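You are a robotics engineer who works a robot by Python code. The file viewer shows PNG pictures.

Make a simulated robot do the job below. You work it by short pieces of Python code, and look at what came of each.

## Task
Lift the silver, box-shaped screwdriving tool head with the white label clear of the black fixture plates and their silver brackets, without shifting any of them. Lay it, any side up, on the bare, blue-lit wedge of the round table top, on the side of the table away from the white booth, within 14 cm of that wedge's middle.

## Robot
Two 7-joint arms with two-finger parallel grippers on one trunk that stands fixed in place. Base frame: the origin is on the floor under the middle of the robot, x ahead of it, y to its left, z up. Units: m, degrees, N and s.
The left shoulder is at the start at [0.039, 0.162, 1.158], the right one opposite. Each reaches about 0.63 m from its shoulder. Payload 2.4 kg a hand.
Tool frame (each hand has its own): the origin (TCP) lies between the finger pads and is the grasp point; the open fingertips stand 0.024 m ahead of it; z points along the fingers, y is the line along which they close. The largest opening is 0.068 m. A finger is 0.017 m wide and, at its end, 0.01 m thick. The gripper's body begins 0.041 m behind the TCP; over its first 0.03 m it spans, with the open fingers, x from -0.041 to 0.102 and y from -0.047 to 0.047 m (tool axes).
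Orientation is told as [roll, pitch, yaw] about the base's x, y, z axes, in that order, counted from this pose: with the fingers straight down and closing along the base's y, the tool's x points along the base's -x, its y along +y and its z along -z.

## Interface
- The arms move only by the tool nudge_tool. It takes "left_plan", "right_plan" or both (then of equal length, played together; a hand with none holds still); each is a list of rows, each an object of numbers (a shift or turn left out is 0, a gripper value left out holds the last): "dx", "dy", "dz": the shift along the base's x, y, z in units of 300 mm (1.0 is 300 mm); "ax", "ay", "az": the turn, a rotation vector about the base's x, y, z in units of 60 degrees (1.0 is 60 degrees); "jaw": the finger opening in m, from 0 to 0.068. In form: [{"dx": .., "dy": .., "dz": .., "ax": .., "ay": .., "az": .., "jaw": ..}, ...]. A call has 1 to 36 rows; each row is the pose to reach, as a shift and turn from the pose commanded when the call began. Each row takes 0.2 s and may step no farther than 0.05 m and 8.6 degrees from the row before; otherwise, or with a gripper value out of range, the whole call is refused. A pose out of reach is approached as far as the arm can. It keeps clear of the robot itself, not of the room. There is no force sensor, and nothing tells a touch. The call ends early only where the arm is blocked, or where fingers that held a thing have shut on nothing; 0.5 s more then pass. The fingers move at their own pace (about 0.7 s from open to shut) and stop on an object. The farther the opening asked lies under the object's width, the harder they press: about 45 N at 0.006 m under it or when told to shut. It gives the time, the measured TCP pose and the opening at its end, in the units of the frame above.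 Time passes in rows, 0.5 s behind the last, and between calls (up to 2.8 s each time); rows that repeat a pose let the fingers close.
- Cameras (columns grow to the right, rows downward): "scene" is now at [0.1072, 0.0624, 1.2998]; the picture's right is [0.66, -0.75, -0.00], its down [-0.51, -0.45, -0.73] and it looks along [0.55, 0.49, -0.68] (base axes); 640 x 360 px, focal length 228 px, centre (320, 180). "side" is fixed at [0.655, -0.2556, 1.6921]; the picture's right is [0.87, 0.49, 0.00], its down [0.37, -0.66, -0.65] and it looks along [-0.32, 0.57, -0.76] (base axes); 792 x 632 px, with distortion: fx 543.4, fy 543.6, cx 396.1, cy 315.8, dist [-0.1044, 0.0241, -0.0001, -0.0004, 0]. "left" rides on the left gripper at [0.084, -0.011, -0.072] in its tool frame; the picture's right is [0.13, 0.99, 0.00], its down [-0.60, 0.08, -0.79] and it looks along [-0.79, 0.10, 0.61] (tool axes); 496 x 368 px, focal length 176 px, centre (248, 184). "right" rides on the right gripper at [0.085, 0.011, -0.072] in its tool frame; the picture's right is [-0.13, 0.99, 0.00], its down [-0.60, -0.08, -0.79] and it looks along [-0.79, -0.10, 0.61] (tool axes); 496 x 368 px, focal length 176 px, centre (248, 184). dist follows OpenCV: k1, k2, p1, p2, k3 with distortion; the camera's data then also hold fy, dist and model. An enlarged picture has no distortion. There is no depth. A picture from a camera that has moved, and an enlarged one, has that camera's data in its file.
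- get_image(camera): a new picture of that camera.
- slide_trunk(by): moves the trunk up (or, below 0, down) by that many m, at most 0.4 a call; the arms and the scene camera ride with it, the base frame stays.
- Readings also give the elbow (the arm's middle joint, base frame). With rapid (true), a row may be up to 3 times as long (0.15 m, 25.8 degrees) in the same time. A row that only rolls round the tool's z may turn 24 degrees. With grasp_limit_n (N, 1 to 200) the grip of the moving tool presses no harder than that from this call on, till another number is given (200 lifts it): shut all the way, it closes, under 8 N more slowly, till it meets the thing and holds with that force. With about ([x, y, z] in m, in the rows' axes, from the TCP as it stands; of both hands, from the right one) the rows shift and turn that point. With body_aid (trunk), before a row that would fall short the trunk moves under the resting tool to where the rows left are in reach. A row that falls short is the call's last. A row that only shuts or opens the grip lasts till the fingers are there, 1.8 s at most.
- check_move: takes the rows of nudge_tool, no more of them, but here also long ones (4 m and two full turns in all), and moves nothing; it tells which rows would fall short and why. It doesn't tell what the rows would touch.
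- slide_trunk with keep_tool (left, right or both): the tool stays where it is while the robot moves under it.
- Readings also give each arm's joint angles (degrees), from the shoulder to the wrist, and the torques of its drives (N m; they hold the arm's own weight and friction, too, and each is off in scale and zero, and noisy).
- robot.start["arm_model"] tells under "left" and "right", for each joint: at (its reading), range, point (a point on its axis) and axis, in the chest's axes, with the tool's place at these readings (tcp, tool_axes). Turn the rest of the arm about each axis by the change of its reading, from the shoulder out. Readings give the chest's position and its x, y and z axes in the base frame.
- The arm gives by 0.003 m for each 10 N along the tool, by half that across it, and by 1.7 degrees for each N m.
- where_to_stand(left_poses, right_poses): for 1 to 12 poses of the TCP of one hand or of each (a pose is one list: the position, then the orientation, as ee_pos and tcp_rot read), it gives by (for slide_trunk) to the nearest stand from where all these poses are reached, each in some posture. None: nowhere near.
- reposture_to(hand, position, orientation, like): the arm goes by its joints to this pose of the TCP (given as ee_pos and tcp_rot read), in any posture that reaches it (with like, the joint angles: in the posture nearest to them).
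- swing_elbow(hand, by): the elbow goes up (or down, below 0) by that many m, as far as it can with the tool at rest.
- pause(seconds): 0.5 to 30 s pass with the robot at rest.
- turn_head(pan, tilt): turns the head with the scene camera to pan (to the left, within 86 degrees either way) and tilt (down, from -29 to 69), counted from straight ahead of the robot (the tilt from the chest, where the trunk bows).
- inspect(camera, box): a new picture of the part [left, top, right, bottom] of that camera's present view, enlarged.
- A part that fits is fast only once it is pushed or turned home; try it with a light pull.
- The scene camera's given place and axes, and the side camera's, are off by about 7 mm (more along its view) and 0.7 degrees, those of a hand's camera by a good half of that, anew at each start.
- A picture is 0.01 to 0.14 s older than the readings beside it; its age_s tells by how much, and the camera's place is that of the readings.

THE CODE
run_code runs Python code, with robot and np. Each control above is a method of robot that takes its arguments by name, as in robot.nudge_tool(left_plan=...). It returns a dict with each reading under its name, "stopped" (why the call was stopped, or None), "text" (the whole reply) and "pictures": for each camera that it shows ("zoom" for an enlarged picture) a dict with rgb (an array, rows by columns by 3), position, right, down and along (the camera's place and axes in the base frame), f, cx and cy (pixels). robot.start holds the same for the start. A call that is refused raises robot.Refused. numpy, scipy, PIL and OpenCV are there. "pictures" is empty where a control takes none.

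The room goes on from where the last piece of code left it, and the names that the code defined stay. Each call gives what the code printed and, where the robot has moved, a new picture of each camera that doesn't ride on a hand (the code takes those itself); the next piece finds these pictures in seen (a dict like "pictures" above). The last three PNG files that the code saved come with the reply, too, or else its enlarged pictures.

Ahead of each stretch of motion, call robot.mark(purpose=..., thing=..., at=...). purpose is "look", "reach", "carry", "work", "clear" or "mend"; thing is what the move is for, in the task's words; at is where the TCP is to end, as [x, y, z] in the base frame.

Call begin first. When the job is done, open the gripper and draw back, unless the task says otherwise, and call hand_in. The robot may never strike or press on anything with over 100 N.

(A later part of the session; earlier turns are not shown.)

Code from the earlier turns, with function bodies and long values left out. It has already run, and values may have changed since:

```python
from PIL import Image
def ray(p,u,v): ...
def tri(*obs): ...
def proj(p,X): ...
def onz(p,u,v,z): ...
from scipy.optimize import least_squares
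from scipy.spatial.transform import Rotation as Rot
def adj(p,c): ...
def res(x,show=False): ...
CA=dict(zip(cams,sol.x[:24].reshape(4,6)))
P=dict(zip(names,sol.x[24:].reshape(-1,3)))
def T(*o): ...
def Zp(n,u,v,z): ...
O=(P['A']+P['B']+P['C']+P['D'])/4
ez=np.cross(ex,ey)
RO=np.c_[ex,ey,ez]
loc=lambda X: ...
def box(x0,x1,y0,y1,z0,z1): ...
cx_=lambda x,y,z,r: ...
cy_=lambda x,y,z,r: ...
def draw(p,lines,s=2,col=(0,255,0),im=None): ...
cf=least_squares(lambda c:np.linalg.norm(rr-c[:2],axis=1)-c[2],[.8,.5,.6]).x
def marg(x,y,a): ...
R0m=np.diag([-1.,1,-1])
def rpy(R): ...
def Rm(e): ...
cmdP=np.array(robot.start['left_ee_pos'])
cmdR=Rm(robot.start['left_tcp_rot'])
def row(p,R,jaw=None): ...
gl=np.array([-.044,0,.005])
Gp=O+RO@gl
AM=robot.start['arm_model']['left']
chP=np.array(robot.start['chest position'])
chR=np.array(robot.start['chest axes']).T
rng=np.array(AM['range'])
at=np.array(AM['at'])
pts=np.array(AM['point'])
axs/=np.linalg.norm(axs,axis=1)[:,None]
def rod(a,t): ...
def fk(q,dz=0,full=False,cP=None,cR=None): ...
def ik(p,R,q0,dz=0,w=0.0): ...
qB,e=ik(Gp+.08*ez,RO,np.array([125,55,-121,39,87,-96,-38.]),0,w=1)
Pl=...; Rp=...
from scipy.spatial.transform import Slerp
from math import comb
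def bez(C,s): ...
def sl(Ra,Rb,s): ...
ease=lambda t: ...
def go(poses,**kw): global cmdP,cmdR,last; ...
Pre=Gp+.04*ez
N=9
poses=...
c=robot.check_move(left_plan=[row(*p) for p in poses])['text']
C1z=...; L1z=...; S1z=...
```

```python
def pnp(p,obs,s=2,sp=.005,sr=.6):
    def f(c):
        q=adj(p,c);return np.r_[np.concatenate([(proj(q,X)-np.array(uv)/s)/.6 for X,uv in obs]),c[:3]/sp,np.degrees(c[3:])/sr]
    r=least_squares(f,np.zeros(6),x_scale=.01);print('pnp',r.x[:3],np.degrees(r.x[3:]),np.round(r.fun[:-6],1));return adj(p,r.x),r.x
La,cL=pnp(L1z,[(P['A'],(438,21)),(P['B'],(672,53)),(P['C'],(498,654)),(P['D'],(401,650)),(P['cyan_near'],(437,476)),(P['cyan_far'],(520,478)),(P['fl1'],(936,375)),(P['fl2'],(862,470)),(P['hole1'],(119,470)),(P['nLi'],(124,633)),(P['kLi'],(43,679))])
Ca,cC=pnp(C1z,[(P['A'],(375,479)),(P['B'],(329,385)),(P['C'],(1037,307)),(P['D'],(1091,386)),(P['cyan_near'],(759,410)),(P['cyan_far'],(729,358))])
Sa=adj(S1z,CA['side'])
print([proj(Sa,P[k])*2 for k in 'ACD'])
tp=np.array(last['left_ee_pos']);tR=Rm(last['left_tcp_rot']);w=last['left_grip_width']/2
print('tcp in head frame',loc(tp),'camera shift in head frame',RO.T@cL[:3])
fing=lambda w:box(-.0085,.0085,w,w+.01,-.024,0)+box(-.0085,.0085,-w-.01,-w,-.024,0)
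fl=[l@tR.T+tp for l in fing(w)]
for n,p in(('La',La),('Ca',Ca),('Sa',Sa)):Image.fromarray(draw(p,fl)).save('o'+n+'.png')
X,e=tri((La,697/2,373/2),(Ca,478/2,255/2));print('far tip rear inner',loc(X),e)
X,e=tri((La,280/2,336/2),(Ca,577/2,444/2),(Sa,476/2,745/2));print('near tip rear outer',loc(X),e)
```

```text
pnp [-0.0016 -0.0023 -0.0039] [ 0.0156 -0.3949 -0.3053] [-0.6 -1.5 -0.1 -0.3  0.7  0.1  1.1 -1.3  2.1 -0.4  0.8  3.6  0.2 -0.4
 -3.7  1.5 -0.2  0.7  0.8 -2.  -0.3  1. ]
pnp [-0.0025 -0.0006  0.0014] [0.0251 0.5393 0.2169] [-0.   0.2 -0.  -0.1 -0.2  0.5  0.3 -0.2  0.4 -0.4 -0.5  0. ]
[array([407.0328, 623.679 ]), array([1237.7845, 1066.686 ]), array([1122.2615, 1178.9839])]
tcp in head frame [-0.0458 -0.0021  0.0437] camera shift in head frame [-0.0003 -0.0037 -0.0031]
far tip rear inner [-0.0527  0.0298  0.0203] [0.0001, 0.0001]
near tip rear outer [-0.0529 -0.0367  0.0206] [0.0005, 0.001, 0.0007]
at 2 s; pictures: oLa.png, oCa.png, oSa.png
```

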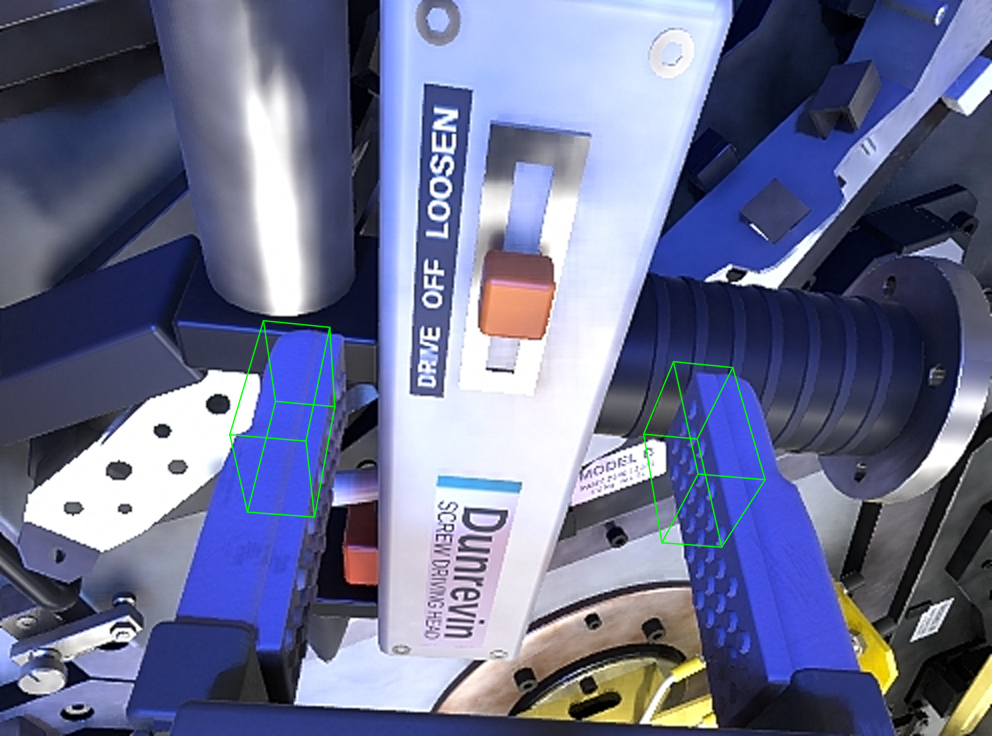

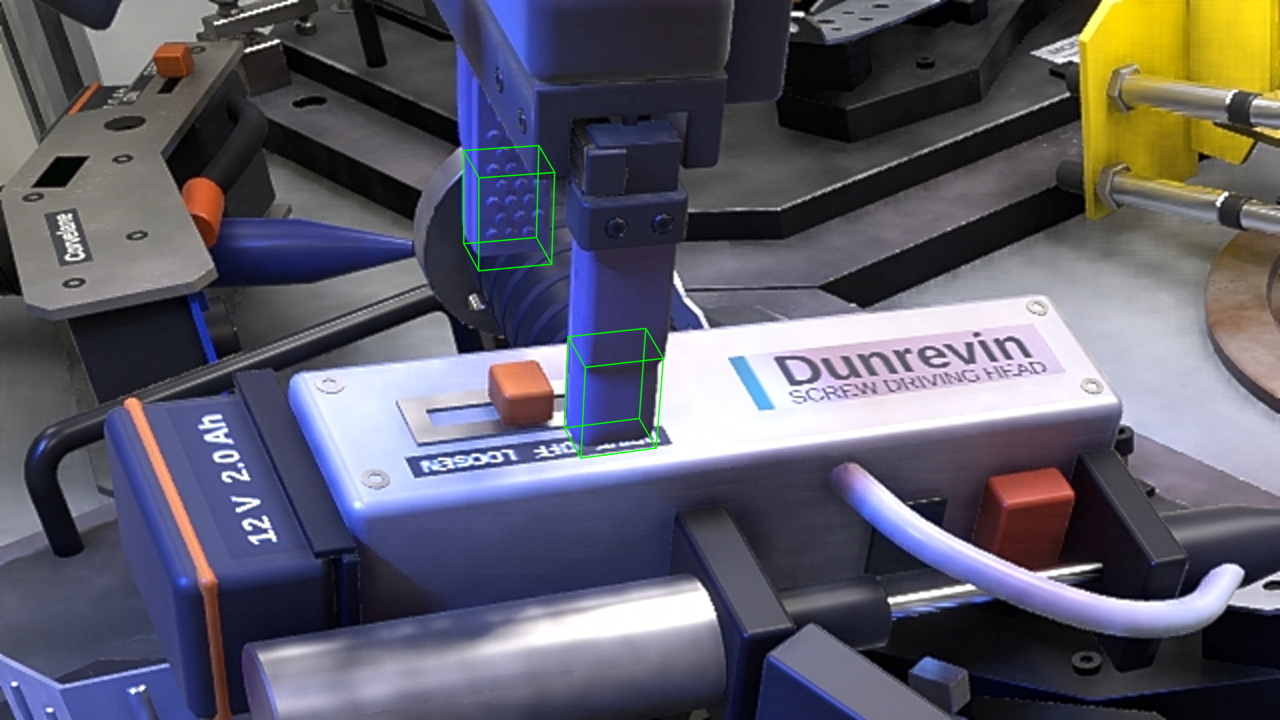

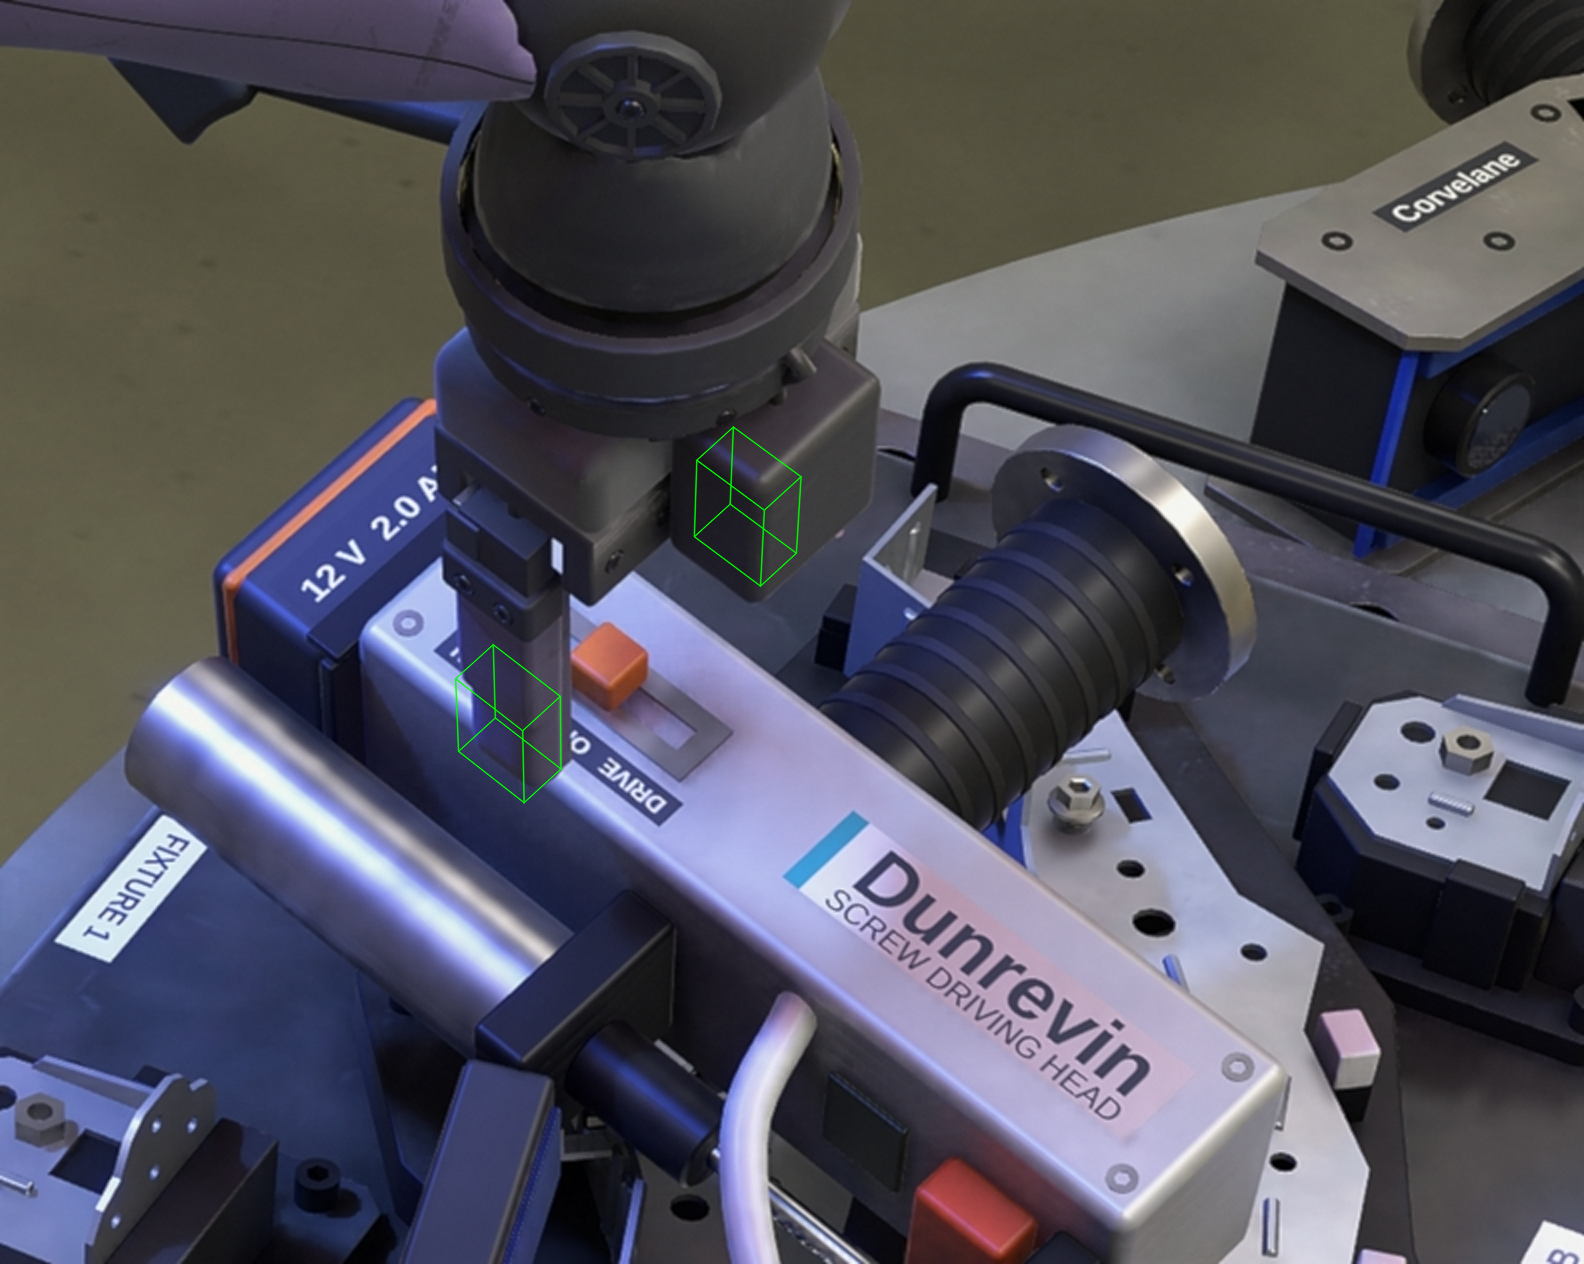

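```python
def dist_axis(p,u,v,c,a):
    o,d=ray(p,u/2,v/2);o=loc(o);d=RO.T@d;n=np.cross(d,a);return abs((o-c)@n)/np.linalg.norm(n)
rh=[dist_axis(La,u,v,np.array([-.011,0,-.033]),[0,1,0]) for u,v in[(660,273),(700,277),(780,288)]]
rc=[dist_axis(La,u,v,np.array([0,-.048,-.033]),[1,0,0]) for u,v in[(351,50),(353,200),(160,50),(190,200)]]
print(np.round(rh,4),np.round(rc,4))
if max(rh)<.0255 and max(rc)<.0175:
    gl=np.array([-.043,-.0005,.0048]);Gp=O+RO@gl
    N=5;p0=cmdP.copy()
    robot.mark(purpose='reach',thing='silver screwdriving tool head',at=[float(v) for v in Gp])
    go([(p0+(Gp-p0)*ease(i/N),RO,.055 if i<4 else .0515) for i in range(1,N+1)])
    L2z=robot.inspect(camera='left',box=[130,60,366,235])['pictures']['zoom']
    S2z=robot.inspect(camera='side',box=[400,140,560,268])['pictures']['zoom']
    C2z=robot.inspect(camera='scene',box=[195,70,325,143])['pictures']['zoom']
    Image.fromarray(L2z['rgb']).resize((992,736),Image.LANCZOS).save('L2z.png')
    Image.fromarray(S2z['rgb']).resize((1584,1264),Image.LANCZOS).save('S2z.png')
    Image.fromarray(C2z['rgb']).resize((1280,720),Image.LANCZOS).save('C2z.png')
```

```text
[0.0205 0.0206 0.0202] [0.0162 0.0158 0.0162 0.0165]
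clock: 3.8
left_ee_pos: [0.3669, 0.5054, 1.0627]
left_tcp_rot: [16.6, 8.3, -15.9]
left_grip_width: 0.051
left_joint angles: [-45.9, 128.8, 17.4, 46.7, 116.0, -77.0, -37.2]
left_joint torques: [7.42, 4.72, 2.47, -2.53, -0.33, 0.06, 0.13]
left_elbow: [0.1744, 0.3448, 1.2368]
right_ee_pos: [0.324, 0.0478, 1.2102]
right_tcp_rot: [-0.1, 0.0, 0.0]
right_grip_width: 0.0682
right_joint angles: [121.6, 0.7, -72.4, 67.9, -69.4, 115.2, -103.9]
right_joint torques: [6.9, 1.15, 2.39, -1.03, -0.02, 0.02, -0.02]
right_elbow: [0.2456, -0.1396, 1.2723]
left joints allow a turn about the tool's z of: [130.0, -220.0]
trunk travel left (down, up): [-0.372, 0.478]
chest position: [0.0227, 0.0034, 1.1584]
chest axes: [[0.9968, -0.0002, -0.0804], [0.0, 1.0, -0.0028], [0.0804, 0.0028, 0.9968]]
head pan, tilt: [41.5, 42.4]
aim [0.3674 0.5049 1.0632] [ 16.9135   8.3043 -15.8399]
at 4 s; pictures: scene, side, L2z.png, S2z.png, C2z.png
```

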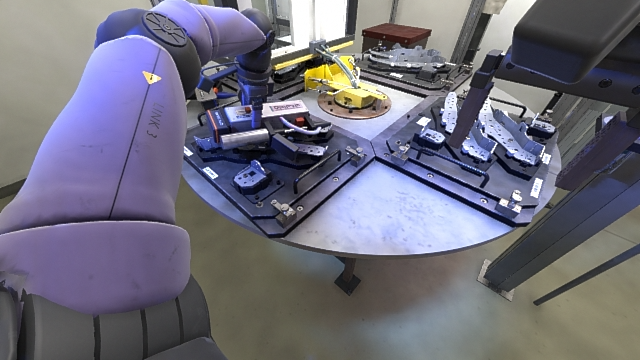

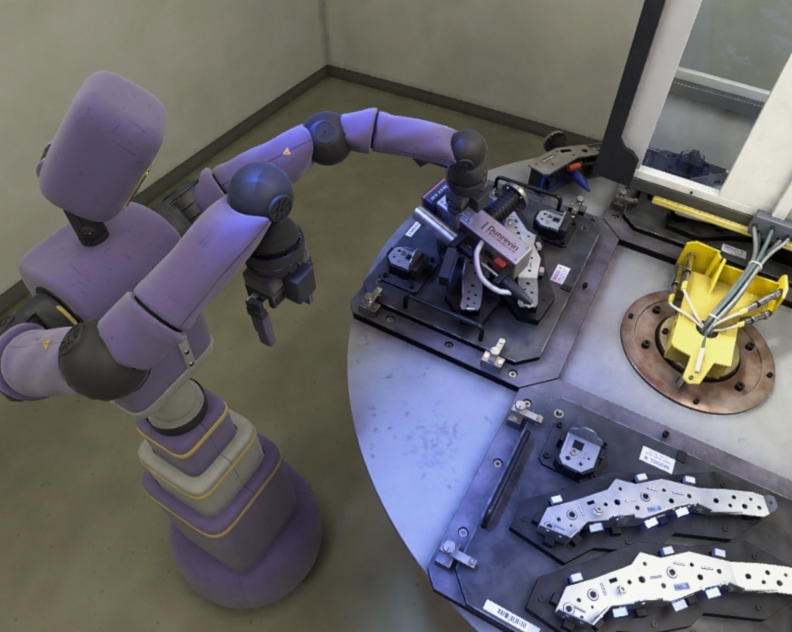

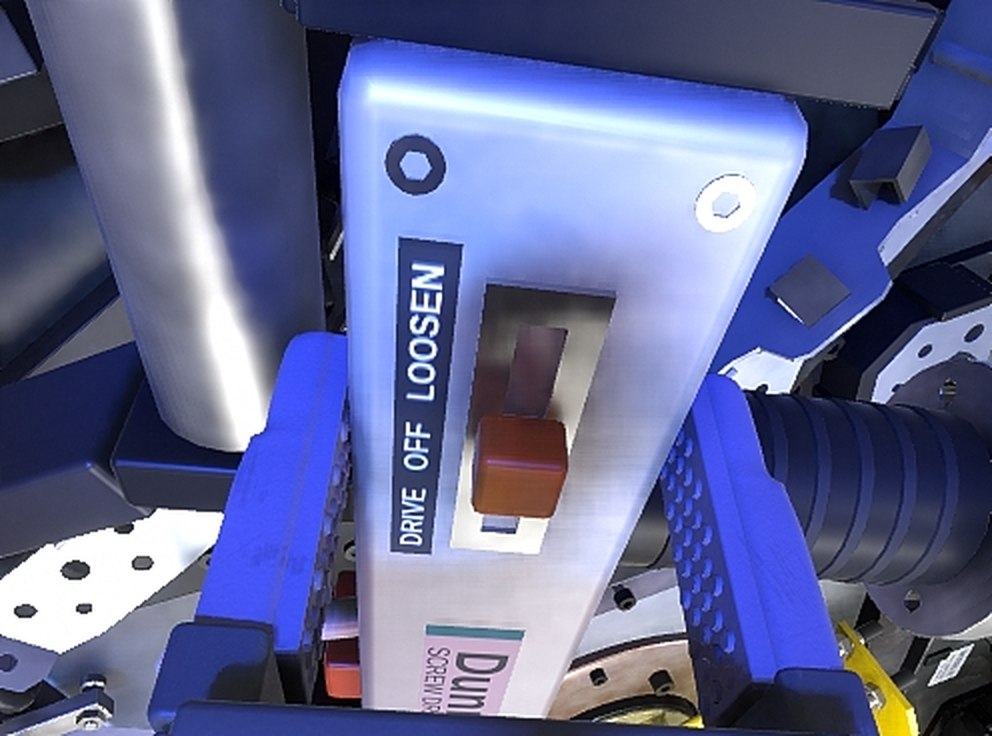

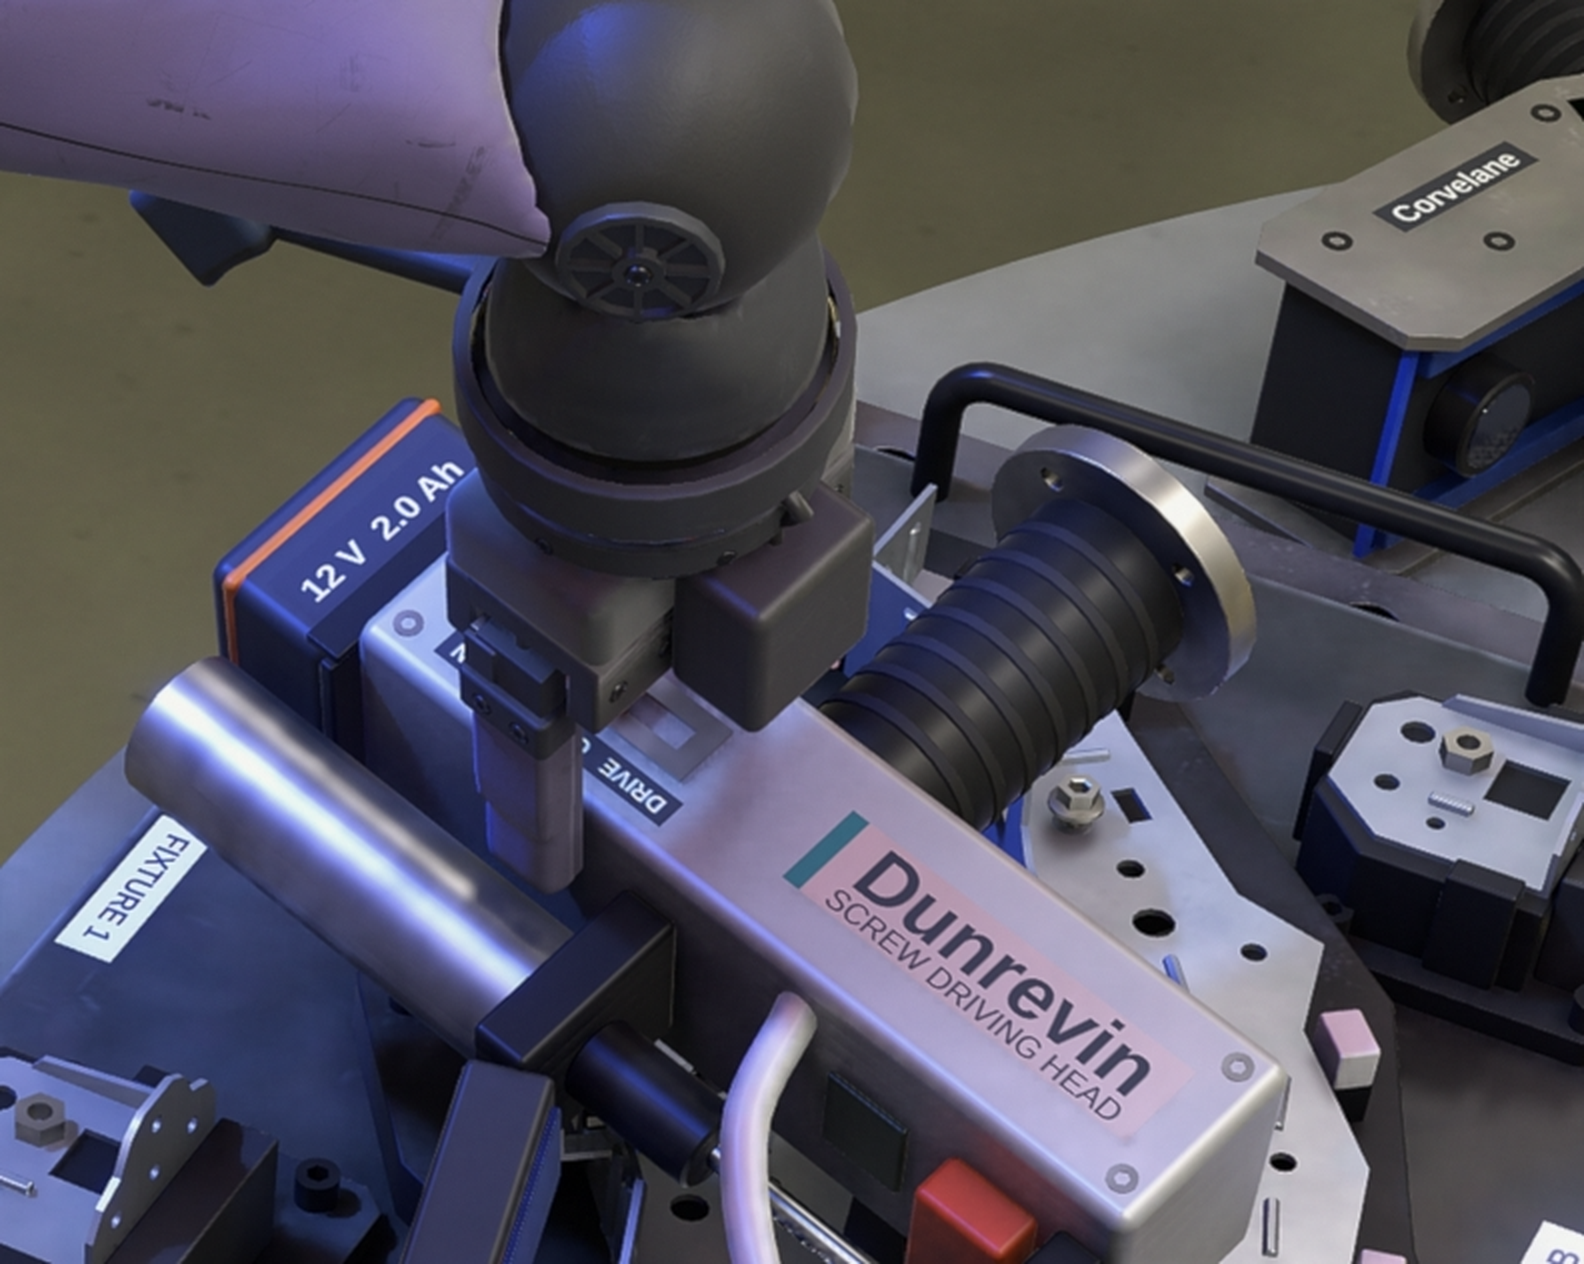

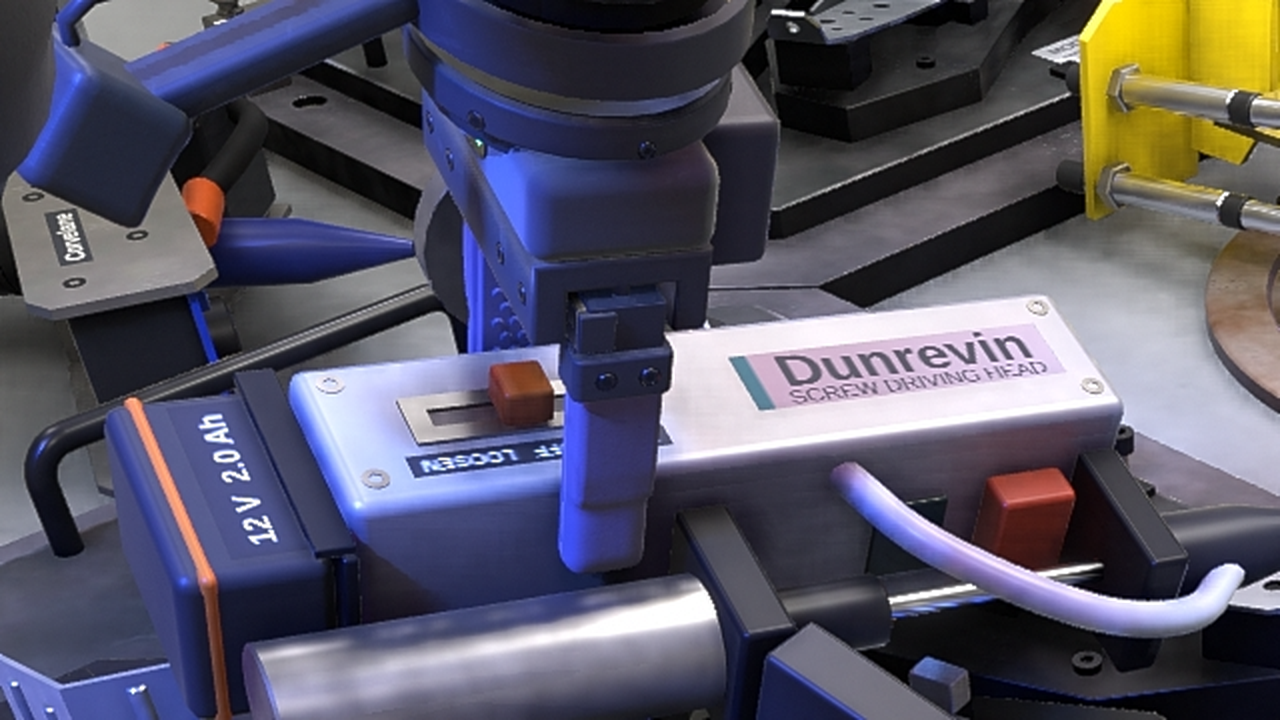

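```python
La2,cL2=pnp(L2z,[(P['A'],(415,165)),(P['B'],(726,203)),(P['cyan_near'],(426,625)),(P['cyan_far'],(524,628)),(P['fl2'],(912,601)),(P['hole1'],(25,611)),(P['nLi'],(92,720))])
Ca2=Ca
print('cam1',loc(La['position']),'cam2',loc(La2['position']))
X,e=tri((La2,292/2,336/2),(Ca,572/2,571/2),(Sa,491/2,855/2));print('near tip rear outer',loc(X),e)
X,e=tri((Ca,616/2,228/2),(Sa,461/2,581/2));print('screw before',loc(X),e)
X,e=tri((Ca,604/2,381/2),(Sa,482/2,704/2));print('screw now',loc(X),e)
print(loc(np.array(last['left_ee_pos'])))
```

```text
pnp [-0.0005 -0.0024 -0.0084] [ 2.4874 -1.5579 -0.556 ] [ -5.7   1.4   6.3  -2.3  -1.4   8.1  -2.    7.8  -6.8  -9.3  22.8 -19.5
 -13.7  13.4]
cam1 [-0.1305 -0.0135  0.1124] cam2 [-0.1279 -0.0156  0.0682]
near tip rear outer [-0.0519 -0.0329 -0.0207] [0.0005, 0.0008, 0.0011]
screw before [-0.0505 -0.0411  0.0783] [0.0007, 0.0007]
screw now [-0.0493 -0.0378  0.0381] [0.0001, 0.0001]
[-0.0436 -0.0004  0.0042]
at 4 s; pictures: none, as the robot has not moved
```

```python
La2,cL2=pnp(L2z,[(P['A'],(415,165)),(P['B'],(726,203)),(P['cyan_near'],(426,625)),(P['cyan_far'],(524,628)),(P['fl2'],(912,601)),(P['hole1'],(75,570)),(P['nLi'],(92,720))])
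print('cam1',loc(La['position']),'cam2',loc(La2['position']))
X,e=tri((La2,292/2,336/2),(Ca,572/2,571/2),(Sa,491/2,855/2));print('near tip rear outer',loc(X),e)
def onx(p,u,v,x):
    o,d=ray(p,u/2,v/2);o=loc(o);d=RO.T@d;return o+d*(x-o[0])/d[0]
print('before',onx(La,343,336,-.0527),onx(La,697,373,-.0527),onx(La,255,630,-.0545),onx(La,795,673,-.0545))
print('now',onx(La2,354,337,-.0515),onx(La2,686,372,-.0515),onx(La2,273,630,-.0533),onx(La2,777,671,-.0533))
```

```text
pnp [-0.0007 -0.0007 -0.0033] [ 0.0581 -0.4664 -0.2485] [-0.5 -0.9  0.3 -0.2  2.  -0.2 -0.3  2.7 -2.3 -0.2  0.4  0.4  0.6 -1. ]
cam1 [-0.1305 -0.0135  0.1124] cam2 [-0.1293 -0.0127  0.0725]
near tip rear outer [-0.0517 -0.0344 -0.019 ] [0.0003, 0.0009, 0.0008]
before [-0.0527 -0.0275  0.0197] [-0.0527  0.0298  0.0202] [-0.0545 -0.0307  0.0726] [-0.0545  0.032   0.0742]
now [-0.0515 -0.0254 -0.0203] [-0.0515  0.0284 -0.02  ] [-0.0533 -0.0281  0.0325] [-0.0533  0.0305  0.0339]
at 4 s; pictures: none, as the robot has not moved
```

```python
gl=gl+np.array([.001,-.0013,-.0012]);Gp=O+RO@gl
robot.mark(purpose='reach',thing='silver screwdriving tool head',at=[float(v) for v in Gp])
go([(Gp,RO,None),(Gp,RO,0.0)])
def shots(tag,sb=[400,140,560,268],cb=[195,70,325,143]):
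    l=robot.inspect(camera='left',box=[130,60,366,235])['pictures']['zoom']
    s=robot.inspect(camera='side',box=sb)['pictures']['zoom']
    c=robot.inspect(camera='scene',box=cb)['pictures']['zoom']
    Image.fromarray(l['rgb']).resize((992,736),Image.LANCZOS).save(f'L{tag}.png')
    Image.fromarray(s['rgb']).resize((1584,1264),Image.LANCZOS).save(f'S{tag}.png')
    Image.fromarray(c['rgb']).resize((1280,720),Image.LANCZOS).save(f'C{tag}.png')
    return l,s,c
s3=shots('3')
```

```text
clock: 5.2
left_ee_pos: [0.3684, 0.5047, 1.06]
left_tcp_rot: [16.5, 8.3, -15.9]
left_grip_width: 0.0477
left_joint angles: [-46.6, 129.0, 17.7, 46.5, 116.2, -76.8, -37.0]
left_joint torques: [6.59, 5.39, 2.53, -2.68, -0.21, -0.23, 0.07]
left_elbow: [0.1777, 0.3423, 1.2389]
right_ee_pos: [0.3241, 0.048, 1.2102]
right_tcp_rot: [-0.1, 0.0, 0.0]
right_grip_width: 0.0682
right_joint angles: [121.6, 0.6, -72.4, 67.9, -69.4, 115.2, -103.8]
right_joint torques: [6.71, 1.45, 2.42, -1.17, 0.03, 0.04, 0.0]
right_elbow: [0.2456, -0.1396, 1.2723]
left joints allow a turn about the tool's z of: [130.0, -220.0]
trunk travel left (down, up): [-0.372, 0.478]
chest position: [0.023, 0.0033, 1.1584]
chest axes: [[0.9967, -0.0002, -0.0807], [-0.0001, 1.0, -0.0028], [0.0807, 0.0027, 0.9967]]
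head pan, tilt: [41.5, 42.4]
aim [0.3679 0.5039 1.0615] [ 16.9135   8.3043 -15.8399]
at 5 s; pictures: scene, side, L3.png, S3.png, C3.png
```

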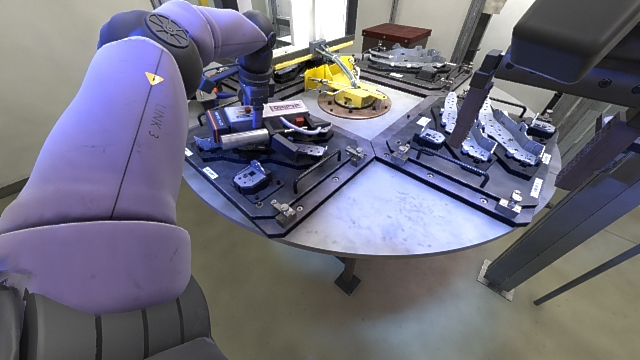

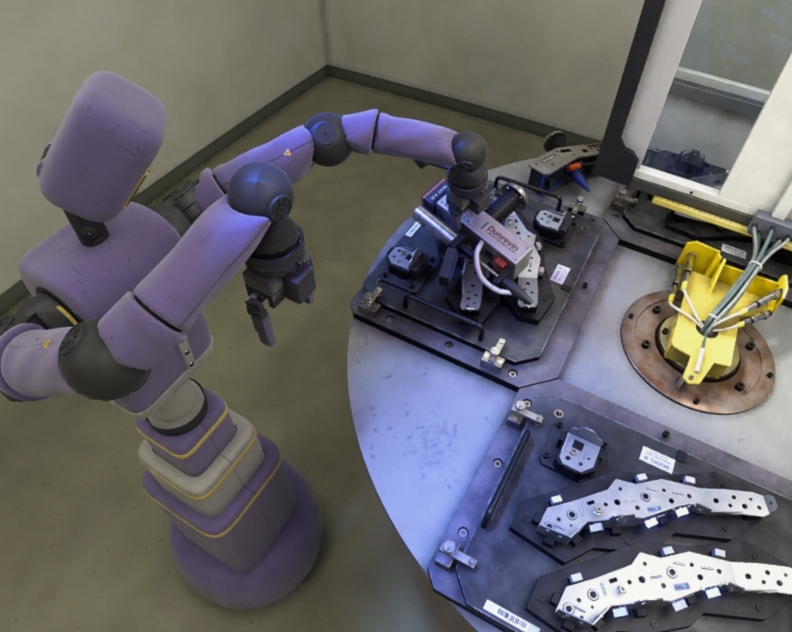

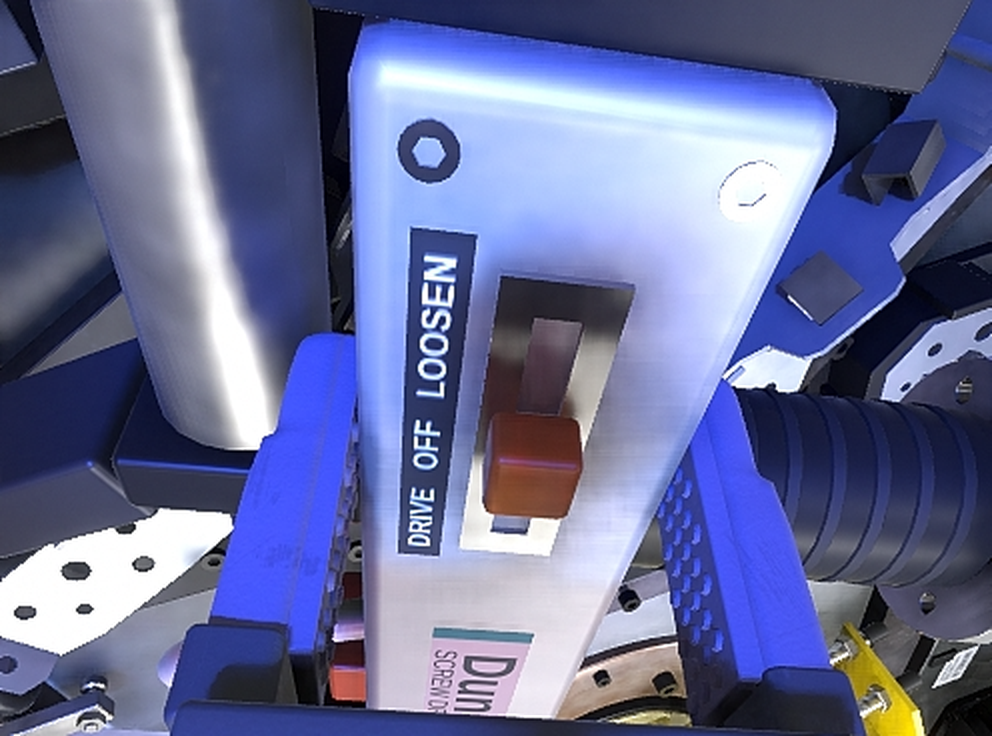

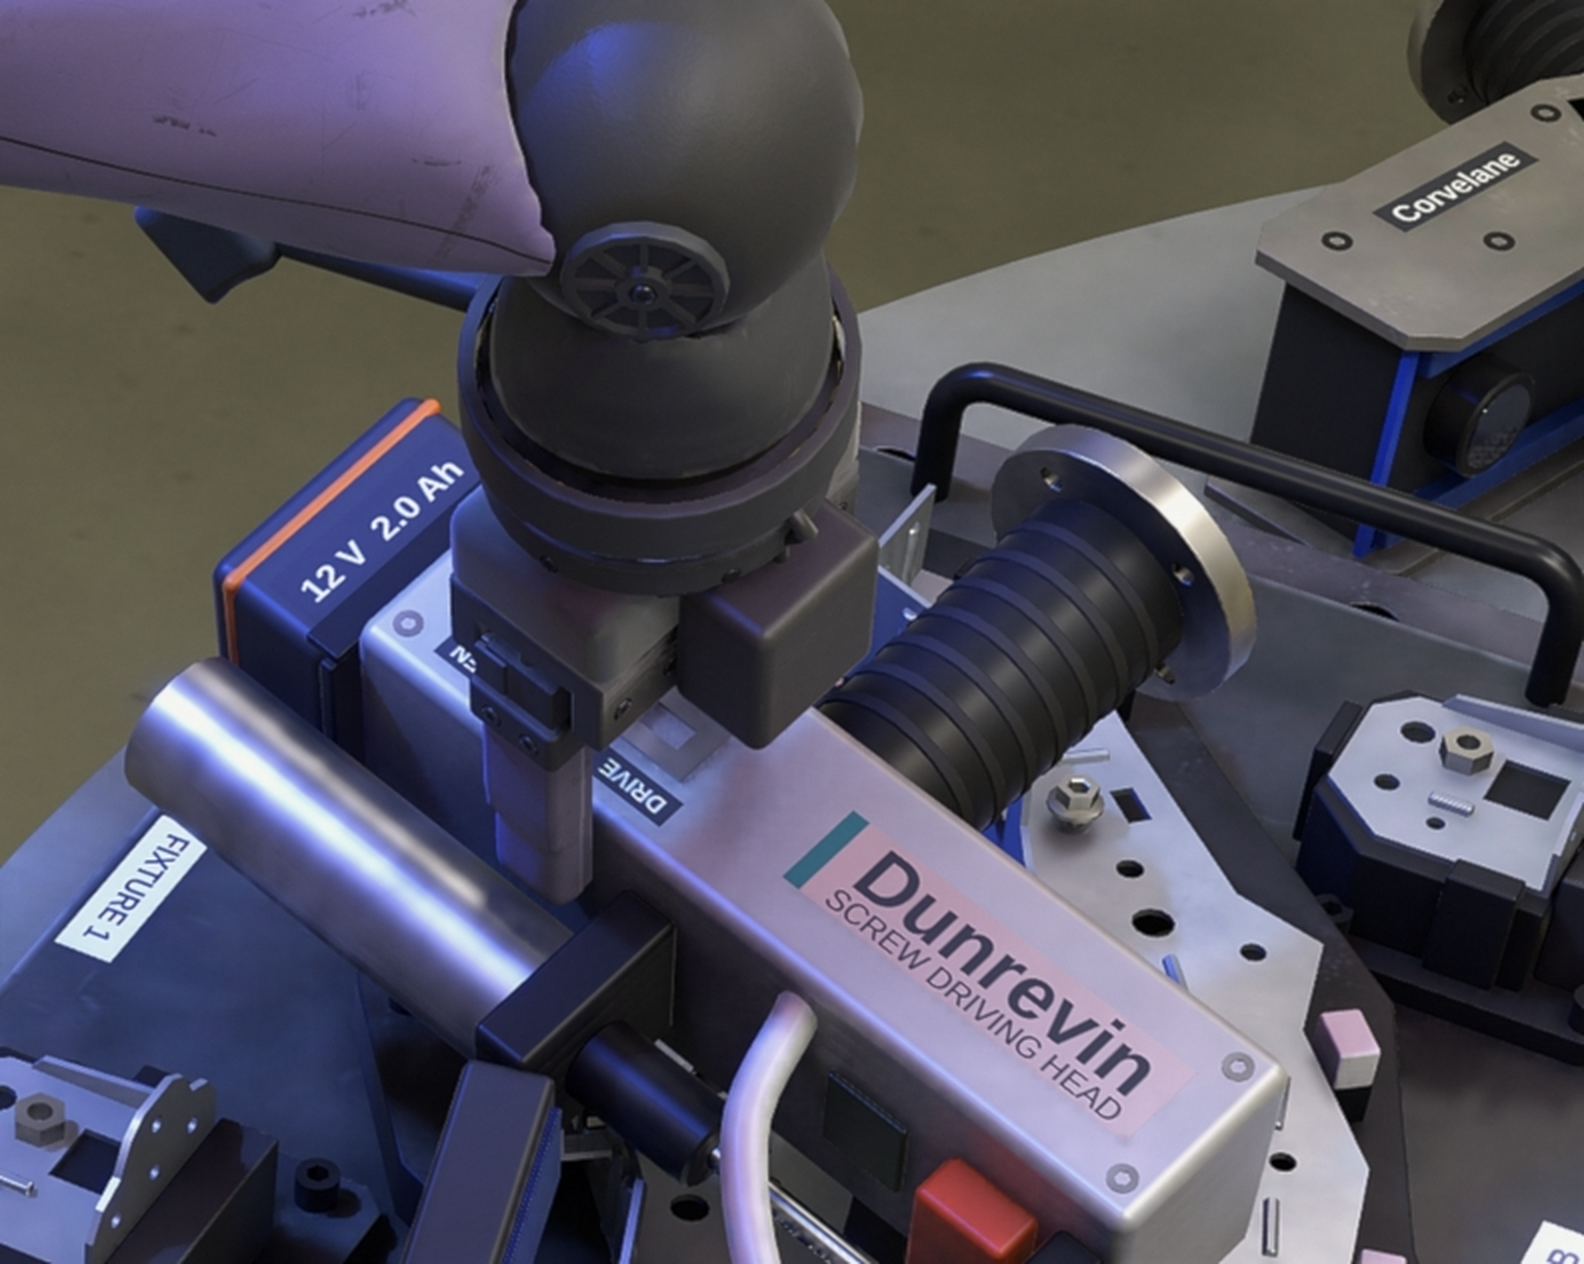

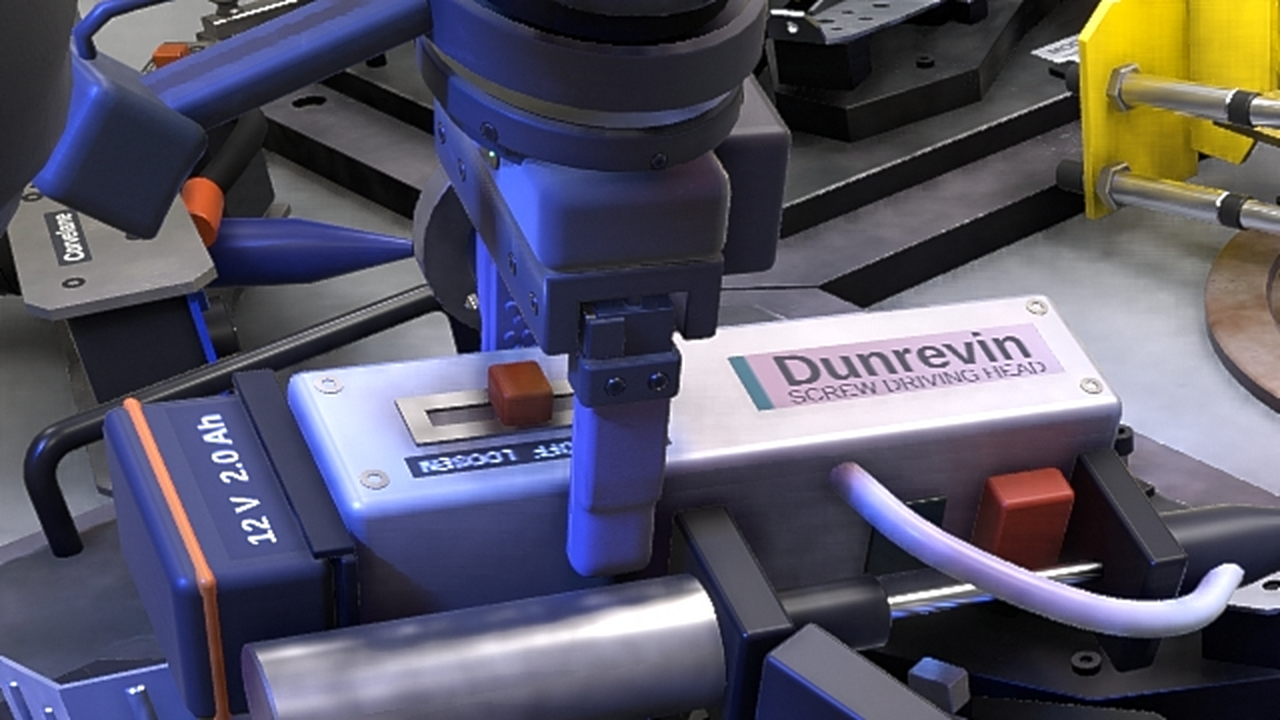

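```python
Up=Gp+np.array([0,-.012,.05]);N=6;p0=cmdP.copy()
poses=[(bez([p0,p0+[0,0,.03],Up],ease(i/N)),RO,None) for i in range(1,N+1)]
c=robot.check_move(left_plan=[row(*p) for p in poses])['text'];print(c)
if 'every row' in c:
    robot.mark(purpose='carry',thing='silver screwdriving tool head',at=[float(v) for v in Up])
    go(poses)
    s4=shots('4',[390,130,590,290],[185,60,345,150])
```

```text
every row is in reach
clock: 7.1
left_ee_pos: [0.3679, 0.4925, 1.1122]
left_tcp_rot: [16.5, 8.6, -15.9]
left_grip_width: 0.0477
left_joint angles: [-39.0, 131.8, 17.6, 46.6, 115.1, -84.9, -37.5]
left_joint torques: [12.51, 10.52, 4.82, -5.86, -0.98, 0.43, 0.16]
left_elbow: [0.1713, 0.3368, 1.26]
right_ee_pos: [0.3253, 0.0484, 1.2096]
right_tcp_rot: [-0.2, 0.0, 0.0]
right_grip_width: 0.0682
right_joint angles: [121.6, 1.4, -72.1, 69.0, -69.1, 115.3, -103.3]
right_joint torques: [6.83, 1.3, 2.32, -1.06, -0.01, 0.03, -0.01]
right_elbow: [0.2464, -0.1434, 1.2747]
left joints allow a turn about the tool's z of: [130.0, -220.0]
trunk travel left (down, up): [-0.372, 0.478]
chest position: [0.0257, 0.0067, 1.1594]
chest axes: [[0.9966, -0.0004, -0.0822], [0.0, 1.0, -0.0052], [0.0822, 0.0051, 0.9966]]
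head pan, tilt: [41.5, 42.4]
aim [0.3679 0.4919 1.1115] [ 16.9135   8.3043 -15.8399]
at 7 s; pictures: scene, side, L4.png, S4.png, C4.png
```

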